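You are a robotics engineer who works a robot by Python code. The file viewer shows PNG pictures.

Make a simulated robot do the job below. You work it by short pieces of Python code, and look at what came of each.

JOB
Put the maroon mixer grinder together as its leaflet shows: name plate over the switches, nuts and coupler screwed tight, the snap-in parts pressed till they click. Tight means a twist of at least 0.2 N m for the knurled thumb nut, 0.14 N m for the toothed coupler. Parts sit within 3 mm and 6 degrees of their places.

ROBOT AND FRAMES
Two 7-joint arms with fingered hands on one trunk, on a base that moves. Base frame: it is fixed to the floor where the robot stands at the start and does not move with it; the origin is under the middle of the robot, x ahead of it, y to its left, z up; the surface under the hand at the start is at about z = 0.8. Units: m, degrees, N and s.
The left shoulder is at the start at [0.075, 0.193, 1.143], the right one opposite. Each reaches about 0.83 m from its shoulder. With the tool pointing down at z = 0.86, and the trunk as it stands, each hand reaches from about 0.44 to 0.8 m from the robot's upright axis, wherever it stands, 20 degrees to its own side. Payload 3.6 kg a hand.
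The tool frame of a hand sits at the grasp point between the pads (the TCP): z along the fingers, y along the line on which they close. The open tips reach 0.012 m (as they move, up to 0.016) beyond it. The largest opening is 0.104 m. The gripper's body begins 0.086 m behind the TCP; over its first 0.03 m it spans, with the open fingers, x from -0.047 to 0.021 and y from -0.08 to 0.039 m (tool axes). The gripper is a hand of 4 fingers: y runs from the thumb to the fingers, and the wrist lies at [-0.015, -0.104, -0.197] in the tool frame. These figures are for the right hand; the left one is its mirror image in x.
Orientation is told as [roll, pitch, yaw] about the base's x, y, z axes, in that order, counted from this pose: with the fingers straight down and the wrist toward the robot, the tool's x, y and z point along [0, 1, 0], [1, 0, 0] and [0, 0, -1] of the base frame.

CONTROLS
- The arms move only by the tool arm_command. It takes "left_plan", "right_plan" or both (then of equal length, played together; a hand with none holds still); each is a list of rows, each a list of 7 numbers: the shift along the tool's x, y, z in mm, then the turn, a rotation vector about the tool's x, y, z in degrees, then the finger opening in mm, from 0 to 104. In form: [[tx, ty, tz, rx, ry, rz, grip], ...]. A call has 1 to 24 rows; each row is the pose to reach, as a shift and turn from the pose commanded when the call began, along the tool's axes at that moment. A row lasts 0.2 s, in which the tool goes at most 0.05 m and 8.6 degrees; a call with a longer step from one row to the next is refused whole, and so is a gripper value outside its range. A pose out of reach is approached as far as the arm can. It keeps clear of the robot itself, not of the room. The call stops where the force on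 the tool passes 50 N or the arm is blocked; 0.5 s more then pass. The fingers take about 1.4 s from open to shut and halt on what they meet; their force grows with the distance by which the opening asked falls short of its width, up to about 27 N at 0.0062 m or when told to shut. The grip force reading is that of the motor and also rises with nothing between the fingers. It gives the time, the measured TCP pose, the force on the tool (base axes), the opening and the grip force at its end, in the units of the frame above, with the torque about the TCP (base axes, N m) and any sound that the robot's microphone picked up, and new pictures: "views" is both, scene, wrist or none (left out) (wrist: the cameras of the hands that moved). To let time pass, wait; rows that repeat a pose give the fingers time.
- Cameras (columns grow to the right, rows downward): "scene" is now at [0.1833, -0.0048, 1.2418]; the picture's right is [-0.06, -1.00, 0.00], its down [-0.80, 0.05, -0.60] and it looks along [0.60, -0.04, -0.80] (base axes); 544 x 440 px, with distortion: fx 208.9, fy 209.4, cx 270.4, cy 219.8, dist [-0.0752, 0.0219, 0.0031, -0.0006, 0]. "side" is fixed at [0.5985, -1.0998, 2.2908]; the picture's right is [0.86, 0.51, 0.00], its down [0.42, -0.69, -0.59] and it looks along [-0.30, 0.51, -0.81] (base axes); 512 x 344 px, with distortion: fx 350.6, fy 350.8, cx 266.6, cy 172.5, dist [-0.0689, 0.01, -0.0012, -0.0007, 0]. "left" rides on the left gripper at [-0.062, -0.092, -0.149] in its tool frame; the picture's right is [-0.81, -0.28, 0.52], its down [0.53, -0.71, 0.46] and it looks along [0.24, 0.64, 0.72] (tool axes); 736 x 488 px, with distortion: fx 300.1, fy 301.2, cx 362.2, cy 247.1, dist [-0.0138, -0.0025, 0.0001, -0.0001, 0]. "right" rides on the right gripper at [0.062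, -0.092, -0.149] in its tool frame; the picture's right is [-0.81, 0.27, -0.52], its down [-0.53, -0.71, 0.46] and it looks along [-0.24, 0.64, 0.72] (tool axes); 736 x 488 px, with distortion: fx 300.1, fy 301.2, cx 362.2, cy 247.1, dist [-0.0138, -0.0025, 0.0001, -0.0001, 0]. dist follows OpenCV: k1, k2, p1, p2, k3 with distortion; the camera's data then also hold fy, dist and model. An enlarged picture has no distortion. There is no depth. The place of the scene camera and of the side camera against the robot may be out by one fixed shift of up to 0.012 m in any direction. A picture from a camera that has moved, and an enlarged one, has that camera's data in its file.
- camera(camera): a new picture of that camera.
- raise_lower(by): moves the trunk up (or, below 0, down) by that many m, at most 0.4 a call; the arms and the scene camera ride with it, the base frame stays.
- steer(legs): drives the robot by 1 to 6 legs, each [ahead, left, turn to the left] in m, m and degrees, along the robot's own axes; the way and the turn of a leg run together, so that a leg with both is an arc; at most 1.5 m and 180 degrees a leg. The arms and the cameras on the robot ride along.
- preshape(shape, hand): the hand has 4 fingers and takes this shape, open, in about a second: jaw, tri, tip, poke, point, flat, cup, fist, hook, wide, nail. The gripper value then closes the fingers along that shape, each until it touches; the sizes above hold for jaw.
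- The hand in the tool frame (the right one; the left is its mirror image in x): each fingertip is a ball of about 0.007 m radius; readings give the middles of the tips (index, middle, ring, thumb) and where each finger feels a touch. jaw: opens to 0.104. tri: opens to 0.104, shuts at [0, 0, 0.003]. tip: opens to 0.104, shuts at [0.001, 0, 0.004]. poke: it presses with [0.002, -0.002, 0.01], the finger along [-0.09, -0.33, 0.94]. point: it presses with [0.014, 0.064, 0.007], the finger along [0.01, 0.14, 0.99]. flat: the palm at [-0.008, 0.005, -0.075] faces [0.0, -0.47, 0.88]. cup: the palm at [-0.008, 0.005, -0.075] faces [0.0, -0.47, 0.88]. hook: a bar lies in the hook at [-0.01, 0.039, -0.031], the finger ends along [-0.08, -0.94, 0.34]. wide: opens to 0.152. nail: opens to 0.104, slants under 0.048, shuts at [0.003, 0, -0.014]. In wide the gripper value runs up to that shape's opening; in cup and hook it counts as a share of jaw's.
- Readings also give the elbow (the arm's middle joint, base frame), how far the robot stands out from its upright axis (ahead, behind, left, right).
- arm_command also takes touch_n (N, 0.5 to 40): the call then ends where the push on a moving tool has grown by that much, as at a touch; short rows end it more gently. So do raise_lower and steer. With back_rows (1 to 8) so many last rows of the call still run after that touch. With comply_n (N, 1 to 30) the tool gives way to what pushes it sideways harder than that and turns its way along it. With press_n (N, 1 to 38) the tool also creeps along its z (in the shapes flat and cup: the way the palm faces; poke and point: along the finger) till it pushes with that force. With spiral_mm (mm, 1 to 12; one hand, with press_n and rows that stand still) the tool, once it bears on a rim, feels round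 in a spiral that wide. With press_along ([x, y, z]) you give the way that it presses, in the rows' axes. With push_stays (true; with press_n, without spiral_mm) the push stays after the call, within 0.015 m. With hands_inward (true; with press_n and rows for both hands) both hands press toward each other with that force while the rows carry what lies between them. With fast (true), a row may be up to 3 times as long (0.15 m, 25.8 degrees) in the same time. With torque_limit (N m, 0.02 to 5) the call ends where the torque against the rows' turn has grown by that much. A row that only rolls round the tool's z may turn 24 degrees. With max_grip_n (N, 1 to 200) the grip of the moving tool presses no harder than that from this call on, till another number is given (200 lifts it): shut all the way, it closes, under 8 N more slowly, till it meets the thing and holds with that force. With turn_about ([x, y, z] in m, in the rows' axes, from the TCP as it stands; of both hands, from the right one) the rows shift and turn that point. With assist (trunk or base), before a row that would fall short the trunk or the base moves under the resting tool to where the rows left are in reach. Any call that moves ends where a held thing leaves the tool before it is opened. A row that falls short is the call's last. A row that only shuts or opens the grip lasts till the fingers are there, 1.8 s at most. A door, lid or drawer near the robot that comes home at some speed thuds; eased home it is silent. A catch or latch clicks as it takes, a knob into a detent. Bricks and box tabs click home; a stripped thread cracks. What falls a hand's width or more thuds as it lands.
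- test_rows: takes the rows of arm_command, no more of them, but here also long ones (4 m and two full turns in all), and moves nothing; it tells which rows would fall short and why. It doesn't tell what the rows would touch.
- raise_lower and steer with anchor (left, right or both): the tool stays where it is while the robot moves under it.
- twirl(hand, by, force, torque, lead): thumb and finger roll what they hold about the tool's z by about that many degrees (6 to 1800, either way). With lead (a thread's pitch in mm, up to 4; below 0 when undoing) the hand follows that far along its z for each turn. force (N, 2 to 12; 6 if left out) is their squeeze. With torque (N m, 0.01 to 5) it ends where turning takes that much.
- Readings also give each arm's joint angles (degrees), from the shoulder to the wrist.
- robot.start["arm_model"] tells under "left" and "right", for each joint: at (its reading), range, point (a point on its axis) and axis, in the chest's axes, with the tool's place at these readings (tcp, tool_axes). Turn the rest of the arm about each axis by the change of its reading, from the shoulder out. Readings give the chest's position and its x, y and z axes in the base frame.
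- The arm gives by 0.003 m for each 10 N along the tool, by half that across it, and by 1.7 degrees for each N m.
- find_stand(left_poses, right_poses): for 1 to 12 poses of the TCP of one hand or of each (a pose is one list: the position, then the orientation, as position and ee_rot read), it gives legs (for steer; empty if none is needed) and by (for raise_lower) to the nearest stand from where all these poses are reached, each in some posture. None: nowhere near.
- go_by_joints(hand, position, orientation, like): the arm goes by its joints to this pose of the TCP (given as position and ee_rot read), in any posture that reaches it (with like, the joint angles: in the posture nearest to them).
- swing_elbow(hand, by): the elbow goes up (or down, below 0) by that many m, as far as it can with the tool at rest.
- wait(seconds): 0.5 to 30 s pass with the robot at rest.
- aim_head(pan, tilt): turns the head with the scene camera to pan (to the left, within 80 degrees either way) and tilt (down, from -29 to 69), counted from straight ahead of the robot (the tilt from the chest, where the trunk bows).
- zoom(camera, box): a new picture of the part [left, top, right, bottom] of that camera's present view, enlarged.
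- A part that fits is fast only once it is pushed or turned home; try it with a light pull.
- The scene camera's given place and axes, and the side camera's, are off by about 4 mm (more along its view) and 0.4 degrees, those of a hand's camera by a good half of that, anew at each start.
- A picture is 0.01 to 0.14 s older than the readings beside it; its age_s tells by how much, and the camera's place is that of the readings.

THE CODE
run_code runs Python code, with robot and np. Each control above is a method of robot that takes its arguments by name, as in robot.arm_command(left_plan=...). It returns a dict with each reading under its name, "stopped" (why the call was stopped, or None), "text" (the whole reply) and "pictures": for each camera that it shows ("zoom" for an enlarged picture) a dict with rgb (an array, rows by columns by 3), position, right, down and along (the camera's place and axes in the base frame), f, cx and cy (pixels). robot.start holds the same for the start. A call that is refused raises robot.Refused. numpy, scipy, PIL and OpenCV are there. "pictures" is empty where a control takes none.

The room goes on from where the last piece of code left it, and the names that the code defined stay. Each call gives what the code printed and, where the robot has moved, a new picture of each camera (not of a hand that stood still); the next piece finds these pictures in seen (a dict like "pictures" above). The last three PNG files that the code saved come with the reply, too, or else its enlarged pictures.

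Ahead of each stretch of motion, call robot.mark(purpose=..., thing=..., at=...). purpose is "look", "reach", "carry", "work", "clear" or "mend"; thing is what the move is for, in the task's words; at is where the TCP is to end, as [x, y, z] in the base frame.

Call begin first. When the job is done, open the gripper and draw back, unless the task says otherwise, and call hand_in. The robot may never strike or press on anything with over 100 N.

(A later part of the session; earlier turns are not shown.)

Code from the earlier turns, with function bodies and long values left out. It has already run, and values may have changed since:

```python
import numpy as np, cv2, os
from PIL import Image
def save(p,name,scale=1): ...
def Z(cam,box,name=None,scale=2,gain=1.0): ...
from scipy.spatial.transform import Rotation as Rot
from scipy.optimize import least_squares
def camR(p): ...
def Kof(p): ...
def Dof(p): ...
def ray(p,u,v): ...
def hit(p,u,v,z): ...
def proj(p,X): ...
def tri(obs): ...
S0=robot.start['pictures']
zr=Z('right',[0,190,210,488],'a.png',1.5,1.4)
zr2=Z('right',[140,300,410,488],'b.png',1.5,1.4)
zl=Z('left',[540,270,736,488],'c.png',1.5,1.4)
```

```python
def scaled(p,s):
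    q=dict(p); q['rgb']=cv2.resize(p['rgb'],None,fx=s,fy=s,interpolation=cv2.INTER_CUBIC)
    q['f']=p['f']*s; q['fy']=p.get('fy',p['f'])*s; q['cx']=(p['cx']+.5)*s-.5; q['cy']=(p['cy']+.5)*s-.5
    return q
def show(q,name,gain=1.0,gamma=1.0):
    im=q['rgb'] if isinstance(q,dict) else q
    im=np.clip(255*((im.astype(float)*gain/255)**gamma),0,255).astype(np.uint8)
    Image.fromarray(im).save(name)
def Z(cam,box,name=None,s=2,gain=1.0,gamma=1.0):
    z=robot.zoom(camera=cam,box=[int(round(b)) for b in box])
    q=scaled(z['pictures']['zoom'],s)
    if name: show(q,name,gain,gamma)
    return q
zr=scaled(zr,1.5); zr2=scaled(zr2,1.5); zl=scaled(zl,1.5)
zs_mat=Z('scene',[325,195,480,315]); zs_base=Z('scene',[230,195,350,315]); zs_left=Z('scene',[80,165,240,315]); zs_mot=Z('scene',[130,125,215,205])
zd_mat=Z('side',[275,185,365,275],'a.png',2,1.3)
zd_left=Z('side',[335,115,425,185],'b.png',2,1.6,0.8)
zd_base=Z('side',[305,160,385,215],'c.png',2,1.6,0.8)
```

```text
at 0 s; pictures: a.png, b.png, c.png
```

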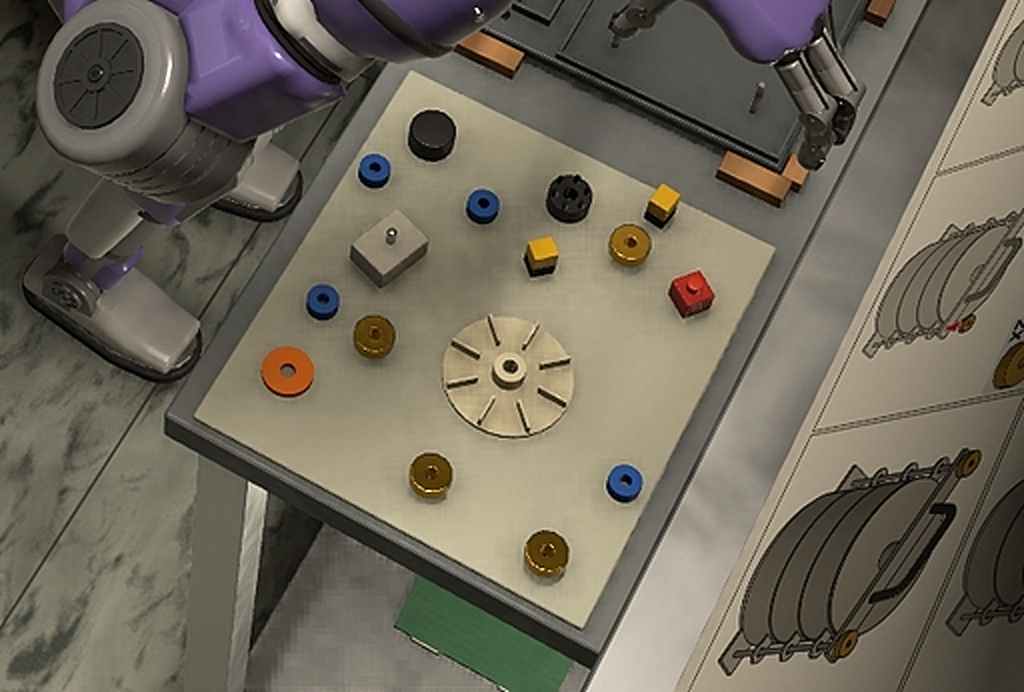

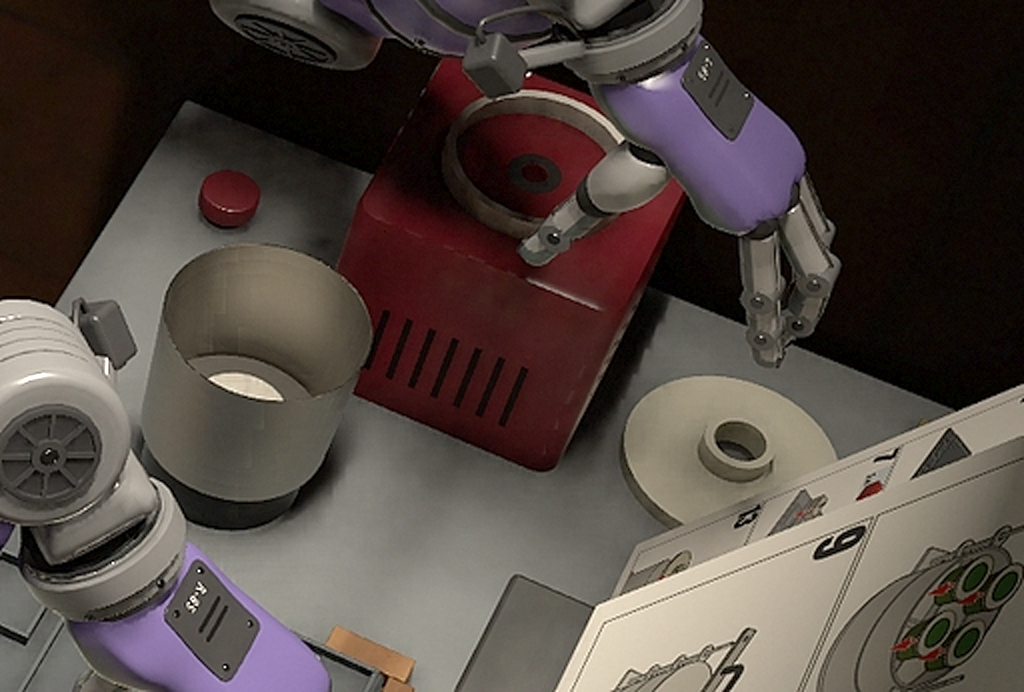

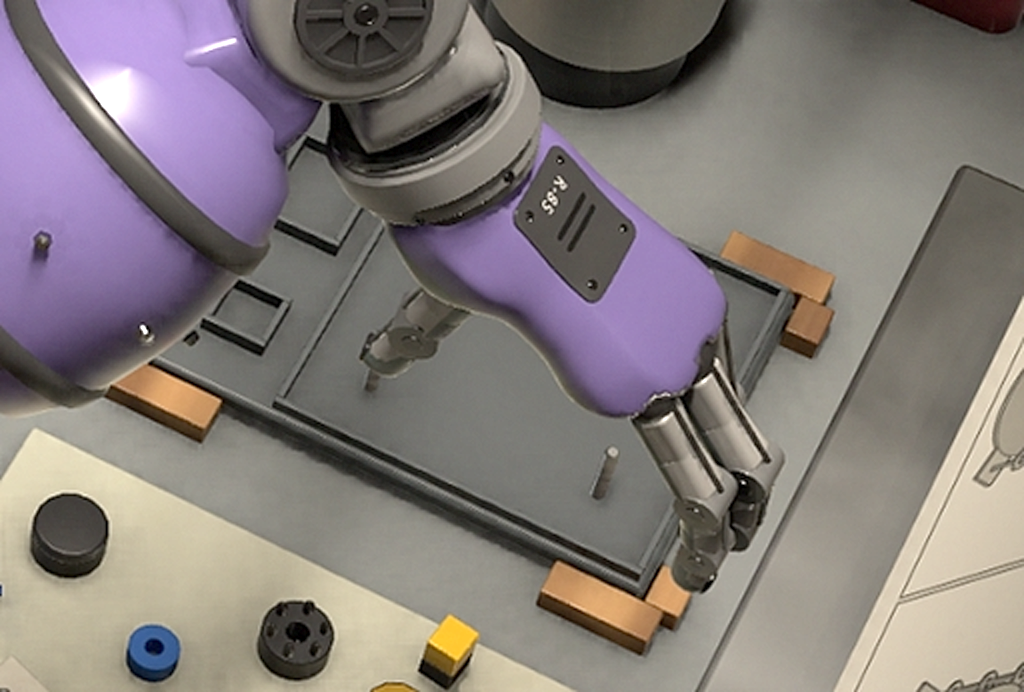

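```python
obs={
'blue1':[('s',zs_mat,517,121),('d',zd_mat,625,479)],
'nutFR':[('s',zs_mat,703,147),('d',zd_mat,547,549),('r',zr,974,526)],
'nutMR':[('s',zs_mat,791,316),('d',zd_mat,431,471),('r',zr,926,683)],
'nutN':[('s',zs_mat,727,503),('d',zd_mat,374,333)],
'nutL':[('s',zs_mat,220,255),('d',zd_mat,630,241),('r',zr,608,448)],
'red':[('s',zs_mat,219,140),('d',zd_mat,695,280),('r',zr,683,366)],
'br1':[('s',zs_mat,129,229),('d',zd_mat,665,195),('r',zr,552,401)],
'br2':[('s',zs_mat,370,335),('d',zd_mat,542,248),('r',zr,633,577)],
'coup':[('s',zs_mat,224,364),('d',zd_mat,570,194),('r',zr,522,543)],
'blue2':[('s',zs_mat,356,480),('d',zd_mat,483,202),('r',zr,526,691)],
'blue3':[('s',zs_mat,478,689),('d',zd_mat,374,166)],
'blue4':[('s',zs_mat,763,624),('d',zd_mat,323,298)],
'wash':[('s',zs_mat,902,611),('d',zd_mat,288,370)],
'fan':[('s',zs_mat,553,299),('d',zd_mat,510,367),('r',zr,794,600)],
'shaft':[('s',zs_mat,614,549),('d',zd_mat,392,231)],
'knob':[('s',zs_mat,331,628),('d',zd_mat,432,128)],
'matFL':[('s',zs_mat,28,127),('d',zd_mat,775,248),('r',zr,599,271)],
'matNL':[('s',zs_mat,214,770),('d',zd_mat,411,71)],
'matFR':[('s',zs_mat,693,101),('d',zd_mat,583,627),('r',zr,1007,483)],
'sFL':[('s',zs_base,357,152),('r',zr,133,132),('l',zl,861,301)],
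'sFR':[('s',zs_base,650,142),('r',zr,377,252),('d',zd_base,612,453)],
'sNR':[('s',zs_base,700,401),('r',zr,157,481)],
'houshole':[('s',zs_left,343,200),('d',zd_left,535,173)],
'cap':[('s',zs_left,318,757),('d',zd_left,230,190)],
'leafBL':[('s',zs_left,785,185),('l',zl,31,240)],
'blkFLa':[('s',zs_base,214,122),('l',zl,516,260),('d',zd_base,835,275)],
}
for k,o in obs.items():
    print(k,*tri([x[1:] for x in o]))
def corr(p,c):
    q=dict(p); R=Rot.from_rotvec(c[3:6]).as_matrix()
    q['position']=np.array(p['position'])+c[:3]
    for a in('right','down','along'): q[a]=R@np.array(p[a])
    return q
def bundle(obs,sig,px=None):
    cams=list(sig); names=list(obs)
    x0=np.concatenate([np.zeros(6*len(cams))]+[tri([x[1:] for x in obs[k]])[0] for k in names])
    def f(x):
        r=[]
        for i,c in enumerate(cams):
            r+=list(x[6*i:6*i+3]/sig[c][0])+list(x[6*i+3:6*i+6]/np.radians(sig[c][1]))
        for j,k in enumerate(names):
            X=x[6*len(cams)+3*j:][:3]
            for c,p,u,v in obs[k]:
                i=cams.index(c); q=corr(p,x[6*i:6*i+6])
                r+=list((proj(q,X)[0]-[u,v])/1.2)
        return np.array(r)
    s=least_squares(f,x0,loss='soft_l1',x_scale=0.01)
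    C={c:s.x[6*i:6*i+6] for i,c in enumerate(cams)}
    P={k:s.x[6*len(cams)+3*j:][:3] for j,k in enumerate(names)}
    return C,P,s
C,P,s=bundle(obs,{'s':(.007,.4),'d':(.007,.4),'r':(.002,.2),'l':(.002,.2)})
print(np.sqrt(np.mean(s.fun**2)))
for c in C: print(c,C[c][:3]*1000,np.degrees(C[c][3:]))
for k in P: print(k,P[k])
```

```text
blue1 [ 0.5262 -0.3831  0.8189] [2.6 2.6]
nutFR [ 0.5062 -0.4497  0.8244] [3.7 2.6 2.8]
nutMR [ 0.4269 -0.4409  0.8242] [4.  2.4 3.8]
nutN [ 0.3552 -0.3754  0.8225] [1.8 1.8]
nutL [ 0.4642 -0.24    0.8246] [3.  3.1 3.8]
red [ 0.5105 -0.2511  0.8357] [2.9 3.3 4.1]
br1 [ 0.4707 -0.205   0.8345] [3.  3.5 4.8]
br2 [ 0.4208 -0.2772  0.8336] [2.7 2.3 3.5]
coup [ 0.4179 -0.2278  0.8232] [2.9 3.  4.3]
blue2 [ 0.3729 -0.2598  0.8204] [3.3 3.  4.5]
blue3 [ 0.3005 -0.2685  0.8195] [1.1 1.1]
blue4 [ 0.3162 -0.3682  0.8183] [1.9 1.9]
wash [ 0.3197 -0.42    0.813 ] [2.3 2.3]
fan [ 0.4377 -0.3564  0.8251] [3.3 2.5 3.6]
shaft [ 0.3352 -0.3162  0.8402] [1.9 1.9]
knob [ 0.3204 -0.2273  0.8248] [1.3 1.3]
matFL [ 0.5434 -0.1888  0.8089] [2.7 3.6 4.3]
matNL [ 0.2851 -0.1847  0.8074] [1.5 1.5]
matFR [ 0.5431 -0.4755  0.8095] [4.1 3.  3.3]
sFL [ 0.4907 -0.0127  0.8487] [3.4 2.8 2.5]
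sFR [ 0.4923 -0.1084  0.8483] [1.8 4.6 3.8]
sNR [ 0.3959 -0.1093  0.8409] [2. 2.]
houshole [0.4809 0.2758 0.9439] [1.7 1.7]
cap [0.3248 0.2896 0.8309] [0.8 0.8]
leafBL [0.6013 0.1726 0.8192] [1.1 1.1]
blkFLa [0.5321 0.0401 0.8207] [1.4 3.5 4. ]
0.37992623605218606
s [-2.5546 -6.6674 -2.4009] [-0.1688 -0.1478  0.5756]
d [ 1.1035 -1.2019 -1.9788] [-0.1742  0.0369  0.151 ]
r [-1.1568  0.4466  0.2603] [ 0.0447  0.1567 -0.0236]
l [1.3314 0.0549 0.0828] [-0.0067 -0.1185 -0.0769]
blue1 [ 0.5266 -0.389   0.8179]
nutFR [ 0.5062 -0.454   0.822 ]
nutMR [ 0.4267 -0.4453  0.8214]
nutN [ 0.3558 -0.3824  0.8214]
nutL [ 0.4631 -0.2437  0.8219]
red [ 0.5098 -0.2544  0.8329]
br1 [ 0.4696 -0.2084  0.8316]
br2 [ 0.4199 -0.281   0.8313]
coup [ 0.4167 -0.2314  0.8207]
blue2 [ 0.3718 -0.2639  0.8177]
blue3 [ 0.3007 -0.2758  0.8179]
blue4 [ 0.3167 -0.3755  0.8173]
wash [ 0.3204 -0.4273  0.8122]
fan [ 0.4371 -0.3604  0.8224]
shaft [ 0.3352 -0.3234  0.8388]
knob [ 0.32   -0.2345  0.8229]
matFL [ 0.5423 -0.192   0.8062]
matNL [ 0.2842 -0.1924  0.8053]
matFR [ 0.5434 -0.4796  0.8067]
sFL [ 0.4903 -0.014   0.8475]
sFR [ 0.4907 -0.1118  0.8463]
sNR [ 0.3924 -0.1116  0.8475]
houshole [0.4776 0.2714 0.9388]
cap [0.3213 0.2851 0.824 ]
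leafBL [0.6084 0.1747 0.8068]
blkFLa [0.5325 0.0371 0.8142]
at 0 s; pictures: none, as the robot has not moved
```

```python
CS=C['s'].copy(); CD=C['d'].copy()
def ortho(p,c,half,z,res=None,N=440,grid=0.005,gain=1.3,gamma=1.0):
    # up = +x, left = +y
    res=2*half/N
    ii,jj=np.mgrid[0:N,0:N]
    X=np.stack([c[0]+half-(ii+.5)*res,c[1]+half-(jj+.5)*res,np.full(ii.shape,z)],-1).reshape(-1,3)
    uv=proj(p,X).astype(np.float32).reshape(N,N,2)
    im=cv2.remap(p['rgb'],uv[...,0],uv[...,1],cv2.INTER_CUBIC)
    im=np.clip(255*((im.astype(float)*gain/255)**gamma),0,255).astype(np.uint8)
    if grid:
        ov=im.copy(); n=int(half/grid)
        for k in range(-n,n+1):
            t=int(round(N/2+k*grid/res-.5)); col=(255,0,0) if k==0 else ((0,255,255) if k%2==0 else (0,140,140))
            cv2.line(ov,(t,0),(t,N),col,1); cv2.line(ov,(0,t),(N,t),col,1)
        im=cv2.addWeighted(ov,.35,im,.65,0)
    return im
def tile(ims,cols,name,labels=None):
    ims=[i.copy() for i in ims]
    if labels:
        for i,l in zip(ims,labels): cv2.putText(i,l,(4,16),cv2.FONT_HERSHEY_SIMPLEX,.55,(255,255,255),2); cv2.putText(i,l,(4,16),cv2.FONT_HERSHEY_SIMPLEX,.55,(0,0,0),1)
    while len(ims)%cols: ims.append(np.zeros_like(ims[0]))
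    Image.fromarray(np.vstack([np.hstack(ims[i:i+cols]) for i in range(0,len(ims),cols)])).save(name)
def zoom_at(cam,X,halfpx,base=None,c=None,s=1):
    b=base if base is not None else robot.camera(camera=cam)['pictures'][cam]
    bb=corr(b,c) if c is not None else b
    u,v=proj(bb,X)[0]; H,W=b['rgb'].shape[:2]
    hw=halfpx; hh=halfpx*H/W
    u=min(max(u,hw),W-hw); v=min(max(v,hh),H-hh)
    q=Z(cam,[u-hw,v-hh,u+hw,v+hh],s=s)
    return corr(q,c) if c is not None else q
ZS={}
names=['blue1','blue2','blue3','blue4','nutL','nutN','nutMR','nutFR','red','br1','br2','coup','wash','fan','shaft','knob']
for k in names: ZS[k]=zoom_at('scene',P[k],45,S0['scene'],CS)
tile([ortho(ZS[k],P[k],0.025,P[k][2],N=300) for k in names[:8]],4,'a.png',names[:8])
hs={'fan':.05,'shaft':.05}
tile([ortho(ZS[k],P[k],hs.get(k,.025),P[k][2],N=300) for k in names[8:]],4,'b.png',names[8:])
zb=corr(Z('scene',[235,200,345,310]),CS)
Image.fromarray(ortho(zb,[0.42,-0.063],0.125,0.8175,N=1000,grid=0.01)).save('c.png')
```

```text
at 0 s; pictures: a.png, b.png, c.png
```

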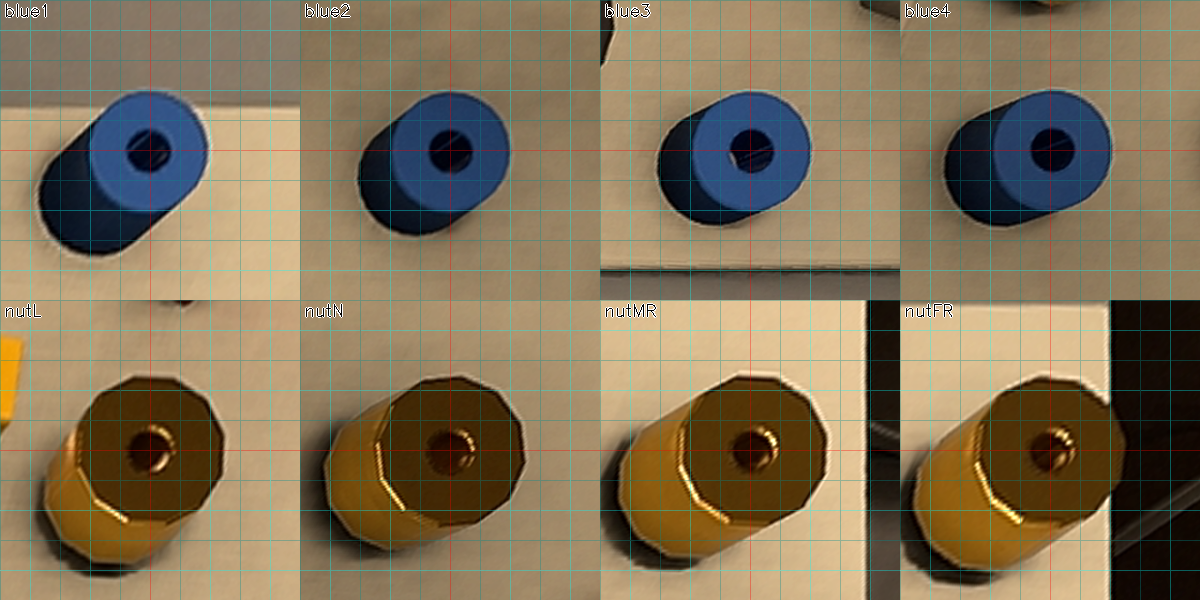

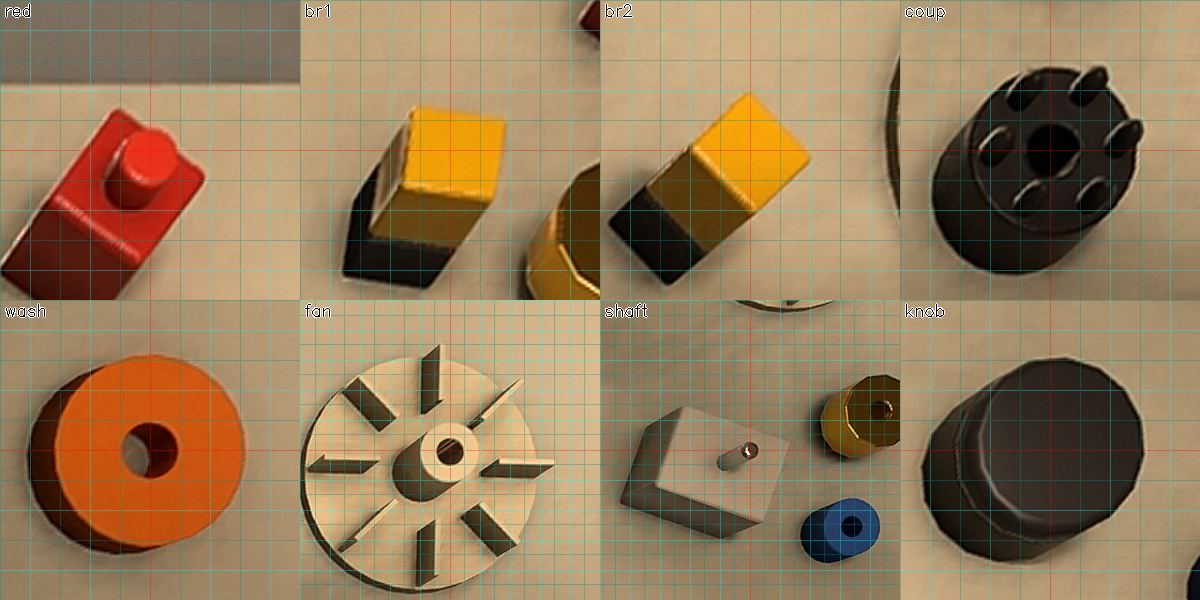

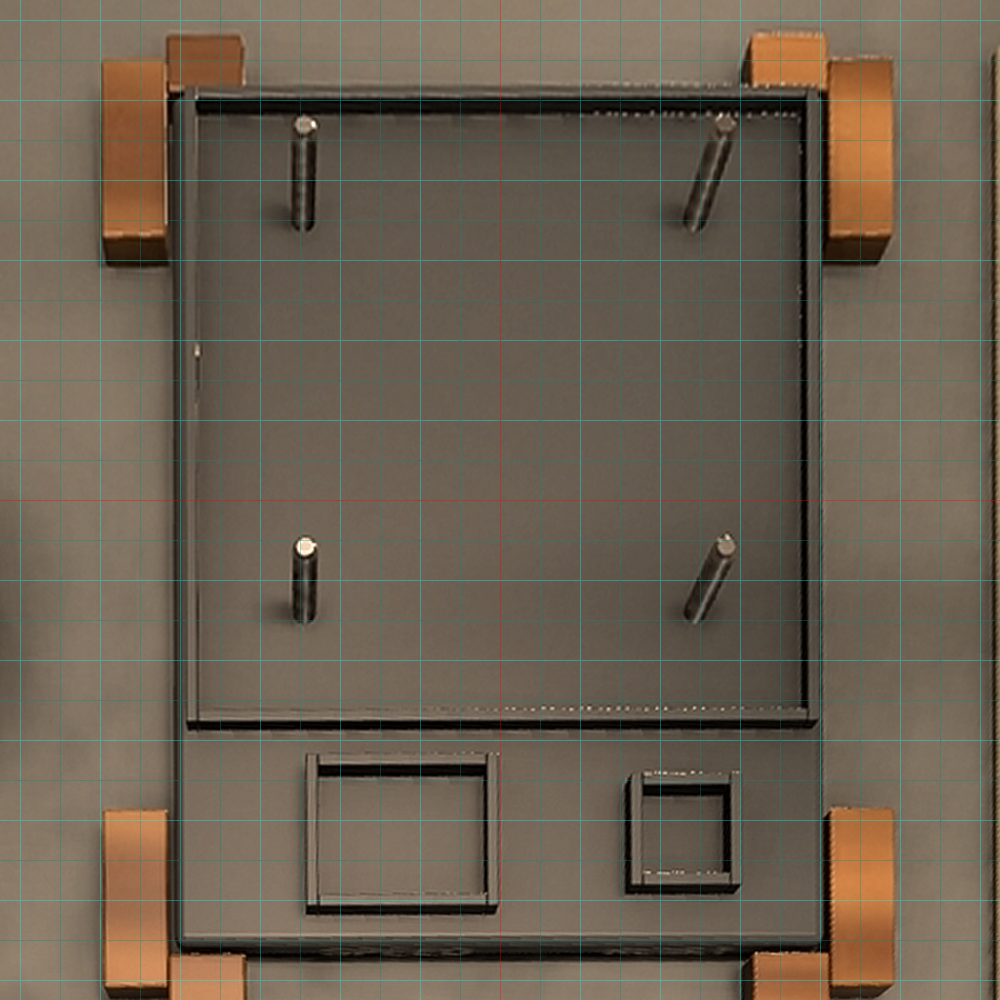

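```python
R0=np.array([[0,1,0],[1,0,0],[0,0,-1.]]).T   # columns = tool axes
def Rtool(rpy): return Rot.from_euler('xyz',rpy,degrees=True).as_matrix()@R0
def rpy_of(R): return Rot.from_matrix(R@R0.T).as_euler('xyz',degrees=True)
AM=robot.start['arm_model']
def fk(hand,q,full=False):
    m=AM[hand]; T=np.eye(4); pts=[]; axs=[]
    for i in range(7):
        a=np.array(m['axis'][i]); a=a/np.linalg.norm(a); p=np.array(m['point'][i])
        pts.append((T@np.append(p,1))[:3]); axs.append(T[:3,:3]@a)
        R=Rot.from_rotvec(a*np.radians(q[i]-m['at'][i])).as_matrix()
        A=np.eye(4); A[:3,:3]=R; A[:3,3]=p-R@p; T=T@A
    pos=(T@np.append(m['tcp'],1))[:3]; R=T[:3,:3]@np.array(m['tool_axes']).T
    return (pos,R,np.array(pts),np.array(axs)) if full else (pos,R)
st=robot.start
cp=np.array(st['chest position']); cR=np.array(st['chest axes']).T
for h in('left','right'):
    p,R=fk(h,st[h+'_joint angles']); print(cp+cR@p,rpy_of(cR@R),st[h+'_position'])
poses=[list(P[k][:2])+[0.815,0,0,0] for k in['blue1','blue3','blue4','nutFR','wash','knob']]+[[0.49,-0.014,0.84,0,0,0],[0.392,-0.014,0.84,0,0,0],[0.336,-0.04,0.83,0,0,0],[0.441,-0.063,1.0,0,0,0]]
r=robot.find_stand(right_poses=[[float(a) for a in p] for p in poses]); print(r['text'])
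zm=corr(zs_mot,CS)
for uv in[(343,538),(762,522),(395,507),(722,495)]:
    print(uv,hit(zm,*uv,0.809))
for uv in[(430,257),(281,552),(760,253)]: print('table',hit(zm,*uv,0.805))
zlf=corr(scaled(robot.zoom(camera='scene',box=[180,65,360,200])['pictures']['zoom'],1),CS)
print(hit(zlf,63,409,0.806),hit(zlf,481,396,0.806))
print(tri([(zlf,5,47),(corr(S0['left'],C['l']),251,134)]),tri([(zlf,521,41),(corr(S0['right'],C['r']),406,99)]))
```

```text
[0.5646 0.1389 1.0213] [-0.0586  0.0102 -0.0038] [0.5655, 0.1381, 1.0219]
[ 0.4879 -0.2673  1.0697] [ 0.0018 -0.0294  0.062 ] [0.488, -0.2683, 1.0706]
legs: [[0.0, -0.075, 0.0]]
by: 0.1
(343, 538) [0.7112 0.3383 0.809 ]
(762, 522) [0.7129 0.2148 0.809 ]
(395, 507) [0.7249 0.3269 0.809 ]
(722, 495) [0.7261 0.2293 0.809 ]
table [0.8627 0.3555 0.805 ]
table [0.7105 0.3582 0.805 ]
table [0.8602 0.2434 0.805 ]
[0.6112 0.1764 0.806 ] [ 0.6102 -0.2467  0.806 ]
(array([0.8294, 0.1971, 1.0461]), array([0.3, 0.3])) (array([ 0.7546, -0.2425,  1.0694]), array([1.8, 1.8]))
at 0 s; pictures: scene, side, 040_zoom.png
```

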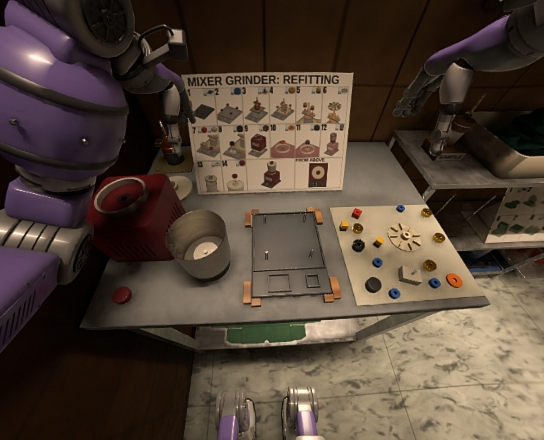

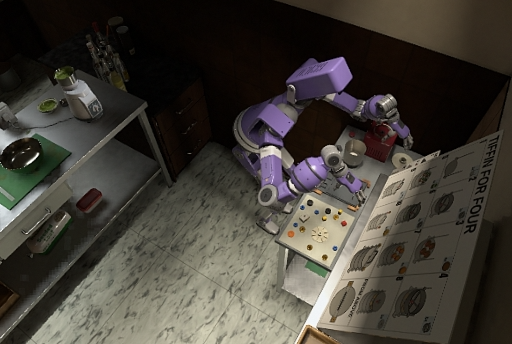

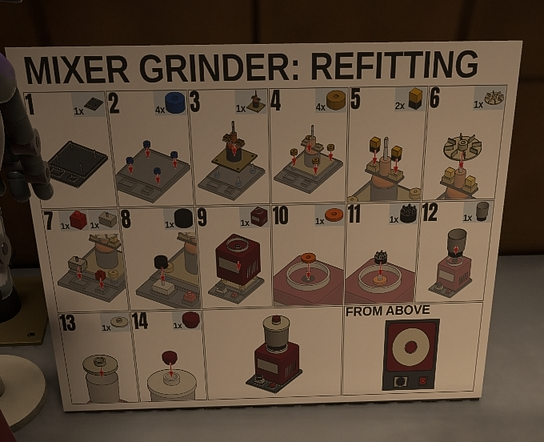

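```python
sc=corr(S0['scene'],CS); sd=corr(S0['side'],CD)
show(scaled(sc,2),'a.png',2.0,0.6); show(scaled(sd,2),'b.png',1.6,0.6)
for uv in[(195,352),(184,438)]: print(hit(sc,*uv,0))
for uv in[(80,329),(490,305),(393,142)]: print('table',hit(sc,*uv,0.805))
```

```text
[0.2883 0.3677 0.    ]
[-0.032   0.3663  0.    ]
table [0.2626 0.354  0.805 ]
table [ 0.266  -0.4799  0.805 ]
table [ 0.8622 -0.5174  0.805 ]
at 0 s; pictures: a.png, b.png
```

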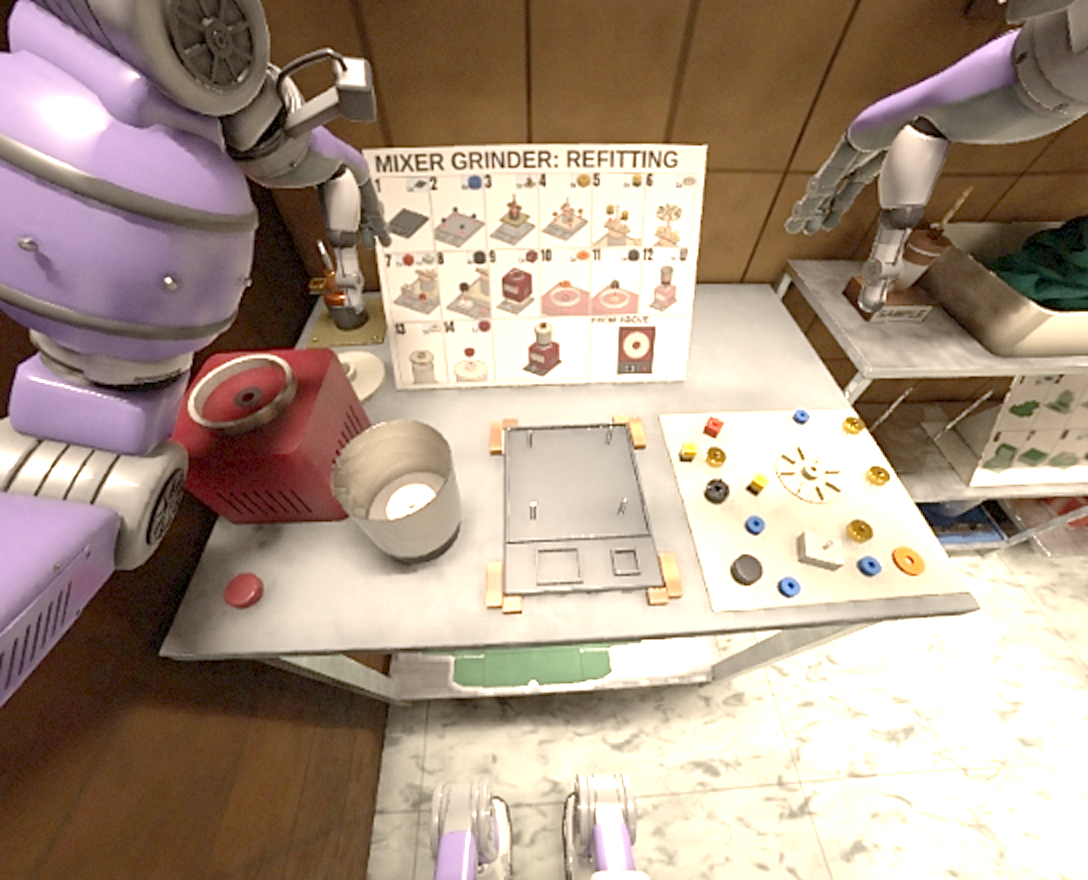

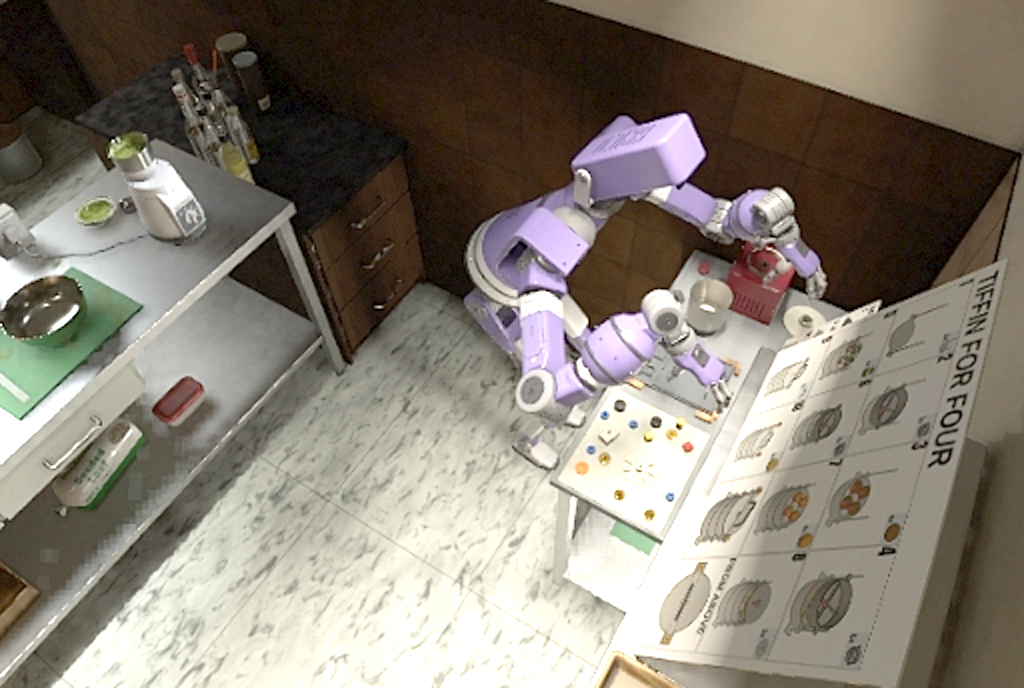

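```python
def rotv(a,t):
    K=np.array([[0,-a[2],a[1]],[a[2],0,-a[0]],[-a[1],a[0],0]]); return np.eye(3)+np.sin(t)*K+(1-np.cos(t))*K@K
_AM={h:dict(ax=[np.array(a)/np.linalg.norm(a) for a in AM[h]['axis']],pt=[np.array(p) for p in AM[h]['point']],at=np.array(AM[h]['at']),tcp=np.array(AM[h]['tcp']),R=np.array(AM[h]['tool_axes']).T,rng=np.array(AM[h]['range'])) for h in('left','right')}
def fk(hand,q,full=False):
    m=_AM[hand]; R=np.eye(3); t=np.zeros(3); pts=[]; axs=[]
    for i in range(7):
        pts.append(R@m['pt'][i]+t); axs.append(R@m['ax'][i])
        Ri=rotv(m['ax'][i],np.radians(q[i]-m['at'][i])); t=t+R@(m['pt'][i]-Ri@m['pt'][i]); R=R@Ri
    pos=R@m['tcp']+t; Rt=R@m['R']
    return (pos,Rt,np.array(pts),np.array(axs)) if full else (pos,Rt)
def ik(hand,pos,R,q0,chest,iters=80,null=0.0):
    cp,cR=chest; tp=cR.T@(np.array(pos)-cp); tR=cR.T@R; q=np.array(q0,float); rng=_AM[hand]['rng']
    mid=rng.mean(1); hw=(rng[:,1]-rng[:,0])/2
    for it in range(iters):
        p,Rc,pts,axs=fk(hand,q,True)
        e=np.concatenate([tp-p,0.3*Rot.from_matrix(tR@Rc.T).as_rotvec()])
        if np.linalg.norm(e)<1e-4 and (null==0 or it>iters*0.7): break
        J=np.vstack([np.cross(axs,p-pts).T,0.3*axs.T])
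        act=np.ones(7)
        for _ in range(3):
            Jw=J*act; Ji=Jw.T@np.linalg.inv(Jw@Jw.T+2e-4*np.eye(6)); dq=np.degrees(Ji@e)
            if null and it<iters*0.7:
                g=-np.sign(q-mid)*np.abs((q-mid)/hw)**5*null; dq=dq+(np.eye(7)-Ji@Jw)@(g*act)
            bad=((q>=rng[:,1]-1e-6)&(dq>0))|((q<=rng[:,0]+1e-6)&(dq<0))
            if not bad.any(): break
            act[bad]=0
        dq*=min(1,15/max(1e-9,np.abs(dq).max())); q=np.clip(q+dq,rng[:,0],rng[:,1])
    p,Rc,pts,axs=fk(hand,q,True)
    err=np.linalg.norm(np.concatenate([tp-p,0.3*Rot.from_matrix(tR@Rc.T).as_rotvec()]))
    marg=np.min(np.minimum(q-rng[:,0],rng[:,1]-q))
    return q,err,marg,cp+pts@cR.T
qr=st['right_joint angles']
T=[('blue1',P['blue1']),('blue3',P['blue3']),('blue4',P['blue4']),('nutFR',P['nutFR']),('wash',P['wash']),('knob',P['knob']),('sFL',[.49,-.014,.85]),('sNL',[.392,-.014,.85]),('sw',[.336,-.04,.83]),('top',[.441,-.063,1.0])]
for d in([0,-.1,.1],[0,-.1,.16],[-.05,-.12,.1],[-.08,-.12,.1],[-.08,-.12,.0]):
    for yaw in(0,45,90):
        o=[]
        for n,x in T:
            q,e,m,pts=ik('right',x,Rtool([0,0,yaw]),qr,(cp+d,cR),null=20)
            o.append(f"{n}:{m:.0f}" if e<1e-3 else f"{n}:X")
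        print(d,yaw,' '.join(o))
```

```text
[0, -0.1, 0.1] 0 blue1:15 blue3:X blue4:0 nutFR:21 wash:4 knob:X sFL:22 sNL:21 sw:17 top:22
[0, -0.1, 0.1] 45 blue1:X blue3:6 blue4:4 nutFR:X wash:18 knob:5 sFL:24 sNL:10 sw:X top:21
[0, -0.1, 0.1] 90 blue1:X blue3:X blue4:10 nutFR:X wash:10 knob:X sFL:X sNL:6 sw:18 top:X
[0, -0.1, 0.16] 0 blue1:9 blue3:X blue4:0 nutFR:16 wash:0 knob:X sFL:16 sNL:13 sw:9 top:25
[0, -0.1, 0.16] 45 blue1:0 blue3:2 blue4:13 nutFR:0 wash:13 knob:0 sFL:18 sNL:3 sw:X top:24
[0, -0.1, 0.16] 90 blue1:X blue3:X blue4:8 nutFR:X wash:7 knob:X sFL:X sNL:6 sw:17 top:X
[-0.05, -0.12, 0.1] 0 blue1:20 blue3:X blue4:0 nutFR:26 wash:3 knob:X sFL:23 sNL:22 sw:18 top:34
[-0.05, -0.12, 0.1] 45 blue1:X blue3:11 blue4:6 nutFR:X wash:X knob:10 sFL:34 sNL:17 sw:6 top:34
[-0.05, -0.12, 0.1] 90 blue1:X blue3:X blue4:X nutFR:X wash:X knob:X sFL:X sNL:0 sw:7 top:X
[-0.08, -0.12, 0.1] 0 blue1:26 blue3:X blue4:0 nutFR:32 wash:4 knob:X sFL:22 sNL:23 sw:18 top:36
[-0.08, -0.12, 0.1] 45 blue1:X blue3:15 blue4:5 nutFR:X wash:X knob:15 sFL:31 sNL:21 sw:10 top:36
[-0.08, -0.12, 0.1] 90 blue1:X blue3:X blue4:X nutFR:X wash:X knob:X sFL:X sNL:0 sw:1 top:X
[-0.08, -0.12, 0.0] 0 blue1:35 blue3:X blue4:5 nutFR:35 wash:10 knob:4 sFL:25 sNL:26 sw:27 top:32
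[-0.08, -0.12, 0.0] 45 blue1:X blue3:8 blue4:X nutFR:X wash:24 knob:10 sFL:30 sNL:34 sw:24 top:29
[-0.08, -0.12, 0.0] 90 blue1:X blue3:X blue4:X nutFR:X wash:X knob:X sFL:X sNL:X sw:0 top:X
at 0 s; pictures: none, as the robot has not moved
```

```python
def ik_free(hand,tp,tR,q,iters=40):
    q=np.array(q,float)
    for it in range(iters):
        p,Rc,pts,axs=fk(hand,q,True)
        e=np.concatenate([tp-p,0.3*Rot.from_matrix(tR@Rc.T).as_rotvec()])
        J=np.vstack([np.cross(axs,p-pts).T,0.3*axs.T])
        if np.linalg.norm(e)<2e-4: return q,True,J,pts
        dq=np.degrees(J.T@np.linalg.solve(J@J.T+1e-4*np.eye(6),e)); dq*=min(1,20/max(1e-9,np.abs(dq).max())); q=q+dq
    return q,False,J,pts
def sweep(hand,pos,R,q0,chest,step=8,n=22):
    cp,cR=chest; tp=cR.T@(np.array(pos)-cp); tR=cR.T@R; rng=_AM[hand]['rng']
    q,ok,J,pts=ik_free(hand,tp,tR,q0,100)
    if not ok: return []
    out=[]
    for sg in(1,-1):
        qq=q.copy(); JJ=J; prev=None; pp=pts
        for i in range(n):
            for br in(0,1):
                w=qq.copy()
                if br: w[4]+=180; w[5]*=-1; w[6]+=180
                w=(w+180)%360-180
                out.append((np.min(np.minimum(w-rng[:,0],rng[:,1]-w)),w,cp+cR@pp[3]))
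            nv=np.linalg.svd(JJ)[2][-1]
            if prev is None: nv=nv*sg
            elif nv@prev<0: nv=-nv
            prev=nv; qq,ok,JJ,pp=ik_free(hand,tp,tR,qq+nv*step*1.5,10)
            if not ok: break
    return out
def best(out,br,cond=lambda e:True):
    o=[x for x in out if np.sign(x[1][5])==br and cond(x[2])]
    return max(o,key=lambda x:x[0]) if o else None
for d in([0,-.1,.1],[-.06,-.12,.05],[-.06,-.12,.12]):
    for yaw in(-45,0,45,90):
        o=[]
        for n,x in T:
            s=sweep('right',x,Rtool([0,0,yaw]),qr,(cp+d,cR))
            a,b=best(s,1),best(s,-1)
            o.append(f"{n}:{a[0]:.0f}/{b[0]:.0f}" if a else f"{n}:X")
        print(d,yaw,' '.join(o))
```

```text
[0, -0.1, 0.1] -45 blue1:21/40 blue3:8/8 blue4:7/8 nutFR:17/42 wash:-3/11 knob:12/12 sFL:15/15 sNL:12/12 sw:11/6 top:21/21
[0, -0.1, 0.1] 0 blue1:16/44 blue3:-7/3 blue4:6/9 nutFR:24/45 wash:14/15 knob:-5/5 sFL:24/32 sNL:21/26 sw:20/24 top:22/22
[0, -0.1, 0.1] 45 blue1:40/60 blue3:10/10 blue4:20/20 nutFR:50/64 wash:28/28 knob:10/10 sFL:24/43 sNL:10/30 sw:-1/21 top:21/21
[0, -0.1, 0.1] 90 blue1:52/46 blue3:22/22 blue4:34/34 nutFR:46/41 wash:42/42 knob:23/23 sFL:34/40 sNL:29/42 sw:27/31 top:23/37
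[-0.06, -0.12, 0.05] -45 blue1:29/39 blue3:10/10 blue4:8/8 nutFR:27/43 wash:8/11 knob:15/12 sFL:10/10 sNL:11/11 sw:12/12 top:19/19
[-0.06, -0.12, 0.05] 0 blue1:28/51 blue3:-6/3 blue4:5/8 nutFR:33/50 wash:13/13 knob:3/6 sFL:25/27 sNL:24/27 sw:24/26 top:35/35
[-0.06, -0.12, 0.05] 45 blue1:36/68 blue3:10/10 blue4:20/20 nutFR:44/64 wash:27/27 knob:12/12 sFL:34/37 sNL:25/38 sw:14/26 top:36/36
[-0.06, -0.12, 0.05] 90 blue1:37/37 blue3:25/25 blue4:36/36 nutFR:33/33 wash:44/44 knob:27/27 sFL:31/31 sNL:28/42 sw:26/39 top:31/48
[-0.06, -0.12, 0.12] -45 blue1:26/45 blue3:20/20 blue4:12/19 nutFR:22/48 wash:5/22 knob:19/19 sFL:6/6 sNL:12/12 sw:13/13 top:19/19
[-0.06, -0.12, 0.12] 0 blue1:20/60 blue3:-12/14 blue4:-1/18 nutFR:26/60 wash:7/24 knob:-4/17 sFL:22/25 sNL:20/29 sw:17/27 top:36/36
[-0.06, -0.12, 0.12] 45 blue1:43/63 blue3:21/21 blue4:30/30 nutFR:54/61 wash:37/37 knob:15/22 sFL:33/34 sNL:16/40 sw:5/35 top:37/37
[-0.06, -0.12, 0.12] 90 blue1:X blue3:35/35 blue4:46/46 nutFR:X wash:54/54 knob:37/37 sFL:27/27 sNL:31/39 sw:33/47 top:33/47
at 0 s; pictures: none, as the robot has not moved
```

```python
for z in(1.3,1.4,1.5,1.6,1.7):
    a=hit(sd,783/2,347/2,z); b=hit(sd,640/2,655/2,z); c=hit(sd,760/2,350/2,z)
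    print(z,a,b,np.linalg.norm(a-b),c)
```

```text
1.3 [ 0.6048 -0.2663  1.3   ] [ 0.6138 -0.8523  1.3   ] 0.5860772658704617 [ 0.572  -0.2935  1.3   ]
1.4 [ 0.6043 -0.3507  1.4   ] [ 0.6124 -0.8775  1.4   ] 0.5268069658399921 [ 0.5748 -0.3752  1.4   ]
1.5 [ 0.6038 -0.4351  1.5   ] [ 0.6109 -0.9026  1.5   ] 0.4675366658095222 [ 0.5776 -0.4568  1.5   ]
1.6 [ 0.6032 -0.5196  1.6   ] [ 0.6095 -0.9278  1.6   ] 0.40826636577905223 [ 0.5804 -0.5385  1.6   ]
1.7 [ 0.6027 -0.604   1.7   ] [ 0.6081 -0.9529  1.7   ] 0.3489960657485826 [ 0.5832 -0.6202  1.7   ]
at 0 s; pictures: none, as the robot has not moved
```

```python
last=dict(robot.start)
def upd(r):
    global last
    for k,v in r.items():
        if k!='pictures': last[k]=v
    return r
def pose(h): return np.array(last[h+'_position'],float),Rtool(last[h+'_ee_rot'])
def chest(): return np.array(last['chest position']),np.array(last['chest axes']).T
def brief(r,h):
    print(f"t={r['time_s']} stop={r['stopped']} pos={r[h+'_position']} rot={r[h+'_ee_rot']} F={r[h+'_wrist_force']} T={r[h+'_ft_torque']} w={r[h+'_width']} g={r[h+'_grip_force']}\n   q={r[h+'_joint angles']} elbow={r[h+'_elbow']}")
    known=('time_s','left_','right_','trunk travel','robot x','stands out','chest ','head pan')
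    for l in r['text'].split('\n'):
        if l.strip() and (not l.startswith(known) or (l.startswith(h) and 'touch' in l)): print('   >',l)
def mark(purpose,thing,at): robot.mark(purpose=purpose,thing=thing,at=[round(float(a),4) for a in at])
mark('reach','blue spacer',[0.372,-0.264,0.87])
r=upd(robot.steer(legs=[[-0.05,-0.12,0]])); print(r['text'])
r=upd(robot.raise_lower(by=0.11)); print(r['text'])
r=upd(robot.preshape(shape='tri',hand='right')); print(r['text'])
```

```text
time_s: 1.8
left_position: [0.5159, 0.0214, 1.0207]
left_ee_rot: [0.0, -0.1, 0.1]
left_wrist_force: [0.0, -0.2, -0.5]
left_ft_torque: [0.01, 0.02, 0.02]
left_width: 0.1037
left_grip_force: 0.2
left_shape: jaw
left_fingertips: [[-0.0064, 0.0577, 0.0033], [0.0111, 0.0593, 0.0034], [0.0279, 0.0597, -0.0004], [-0.0002, -0.0586, 0.0011]]
left_joint angles: [85.8, 21.2, -26.1, 109.4, 29.8, -115.1, 34.1]
left_elbow: [0.2836, 0.1734, 0.9998]
right_position: [0.4384, -0.3852, 1.0691]
right_ee_rot: [0.0, -0.1, -0.1]
right_wrist_force: [-0.8, -0.3, -0.4]
right_ft_torque: [0.02, 0.0, 0.04]
right_width: 0.1037
right_grip_force: 0.1
right_shape: jaw
right_fingertips: [[0.0063, 0.0575, 0.0034], [-0.0101, 0.059, 0.0034], [-0.029, 0.0592, 0.0001], [0.0002, -0.0592, 0.0015]]
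right_joint angles: [92.5, 60.2, -29.6, 121.5, -113.5, 102.9, -137.2]
right_elbow: [0.1845, -0.5727, 1.0876]
trunk travel left (down, up): [-0.377, 0.16]
robot x, y, heading: [-0.0493, -0.1193, 0.1]
stands out: [0.641, 0.265, 0.364, 0.534]
chest position: [0.0081, -0.1167, 1.153]
chest axes: [[0.8662, -0.0003, -0.4998], [0.0, 1.0, -0.0007], [0.4998, 0.0006, 0.8662]]
head pan, tilt: [-3.3, 53.0]
time_s: 3.7
left_position: [0.516, 0.0203, 1.1302]
left_ee_rot: [-0.1, -0.1, 0.1]
left_wrist_force: [-0.7, -0.3, 0.6]
left_ft_torque: [-0.02, -0.02, -0.01]
left_width: 0.1037
left_grip_force: 0.1
left_shape: jaw
left_fingertips: [[-0.0064, 0.0577, 0.0033], [0.0111, 0.0593, 0.0034], [0.0279, 0.0597, -0.0004], [-0.0002, -0.0586, 0.0011]]
left_joint angles: [73.1, 16.8, -23.4, 101.0, 23.8, -110.5, 27.3]
left_elbow: [0.2533, 0.1539, 1.1127]
right_position: [0.4385, -0.3872, 1.1777]
right_ee_rot: [-0.1, -0.1, -0.1]
right_wrist_force: [0.2, 0.7, 0.3]
right_ft_torque: [-0.01, 0.0, 0.02]
right_width: 0.1035
right_grip_force: 0.0
right_shape: jaw
right_fingertips: [[0.0063, 0.0575, 0.0034], [-0.0101, 0.059, 0.0034], [-0.029, 0.0592, 0.0001], [0.0002, -0.0592, 0.0015]]
right_joint angles: [87.8, 61.0, -42.7, 114.9, -114.2, 94.9, -138.0]
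right_elbow: [0.1582, -0.574, 1.2244]
trunk travel left (down, up): [-0.487, 0.05]
robot x, y, heading: [-0.0494, -0.1197, 0.1]
stands out: [0.641, 0.26, 0.34, 0.533]
chest position: [-0.0289, -0.1186, 1.2688]
chest axes: [[0.9529, 0.0, -0.3034], [0.0001, 1.0, 0.0001], [0.3034, -0.0001, 0.9529]]
head pan, tilt: [-3.4, 53.0]
time_s: 4.6
left_position: [0.5156, 0.02, 1.132]
left_ee_rot: [-0.1, -0.2, 0.1]
left_wrist_force: [0.4, -0.2, -1.2]
left_ft_torque: [-0.02, 0.01, -0.03]
left_width: 0.1037
left_grip_force: 0.1
left_shape: jaw
left_fingertips: [[-0.0064, 0.0577, 0.0033], [0.0111, 0.0593, 0.0034], [0.0279, 0.0597, -0.0004], [-0.0002, -0.0586, 0.0011]]
left_joint angles: [73.2, 16.8, -23.5, 101.1, 23.9, -110.6, 27.4]
left_elbow: [0.2542, 0.1526, 1.1157]
right_position: [0.4388, -0.3872, 1.1788]
right_ee_rot: [-0.1, -0.2, -0.1]
right_wrist_force: [0.2, -0.7, -0.6]
right_ft_torque: [0.01, -0.02, -0.01]
right_width: 0.1021
right_grip_force: 0.0
right_shape: tri
right_fingertips: [[0.0086, 0.0576, 0.003], [-0.0088, 0.0586, 0.0047], [-0.0243, -0.0066, -0.0502], [0.0002, -0.0592, 0.0015]]
right_joint angles: [87.9, 61.0, -42.7, 115.0, -114.3, 95.0, -138.0]
right_elbow: [0.1582, -0.574, 1.2244]
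trunk travel left (down, up): [-0.487, 0.05]
robot x, y, heading: [-0.0495, -0.1197, 0.1]
stands out: [0.641, 0.26, 0.34, 0.533]
chest position: [-0.0291, -0.1185, 1.2687]
chest axes: [[0.9529, -0.0001, -0.3034], [0.0001, 1.0, 0.0], [0.3034, 0.0, 0.9529]]
head pan, tilt: [-3.4, 53.0]
at 5 s; pictures: scene, right, left, side
```

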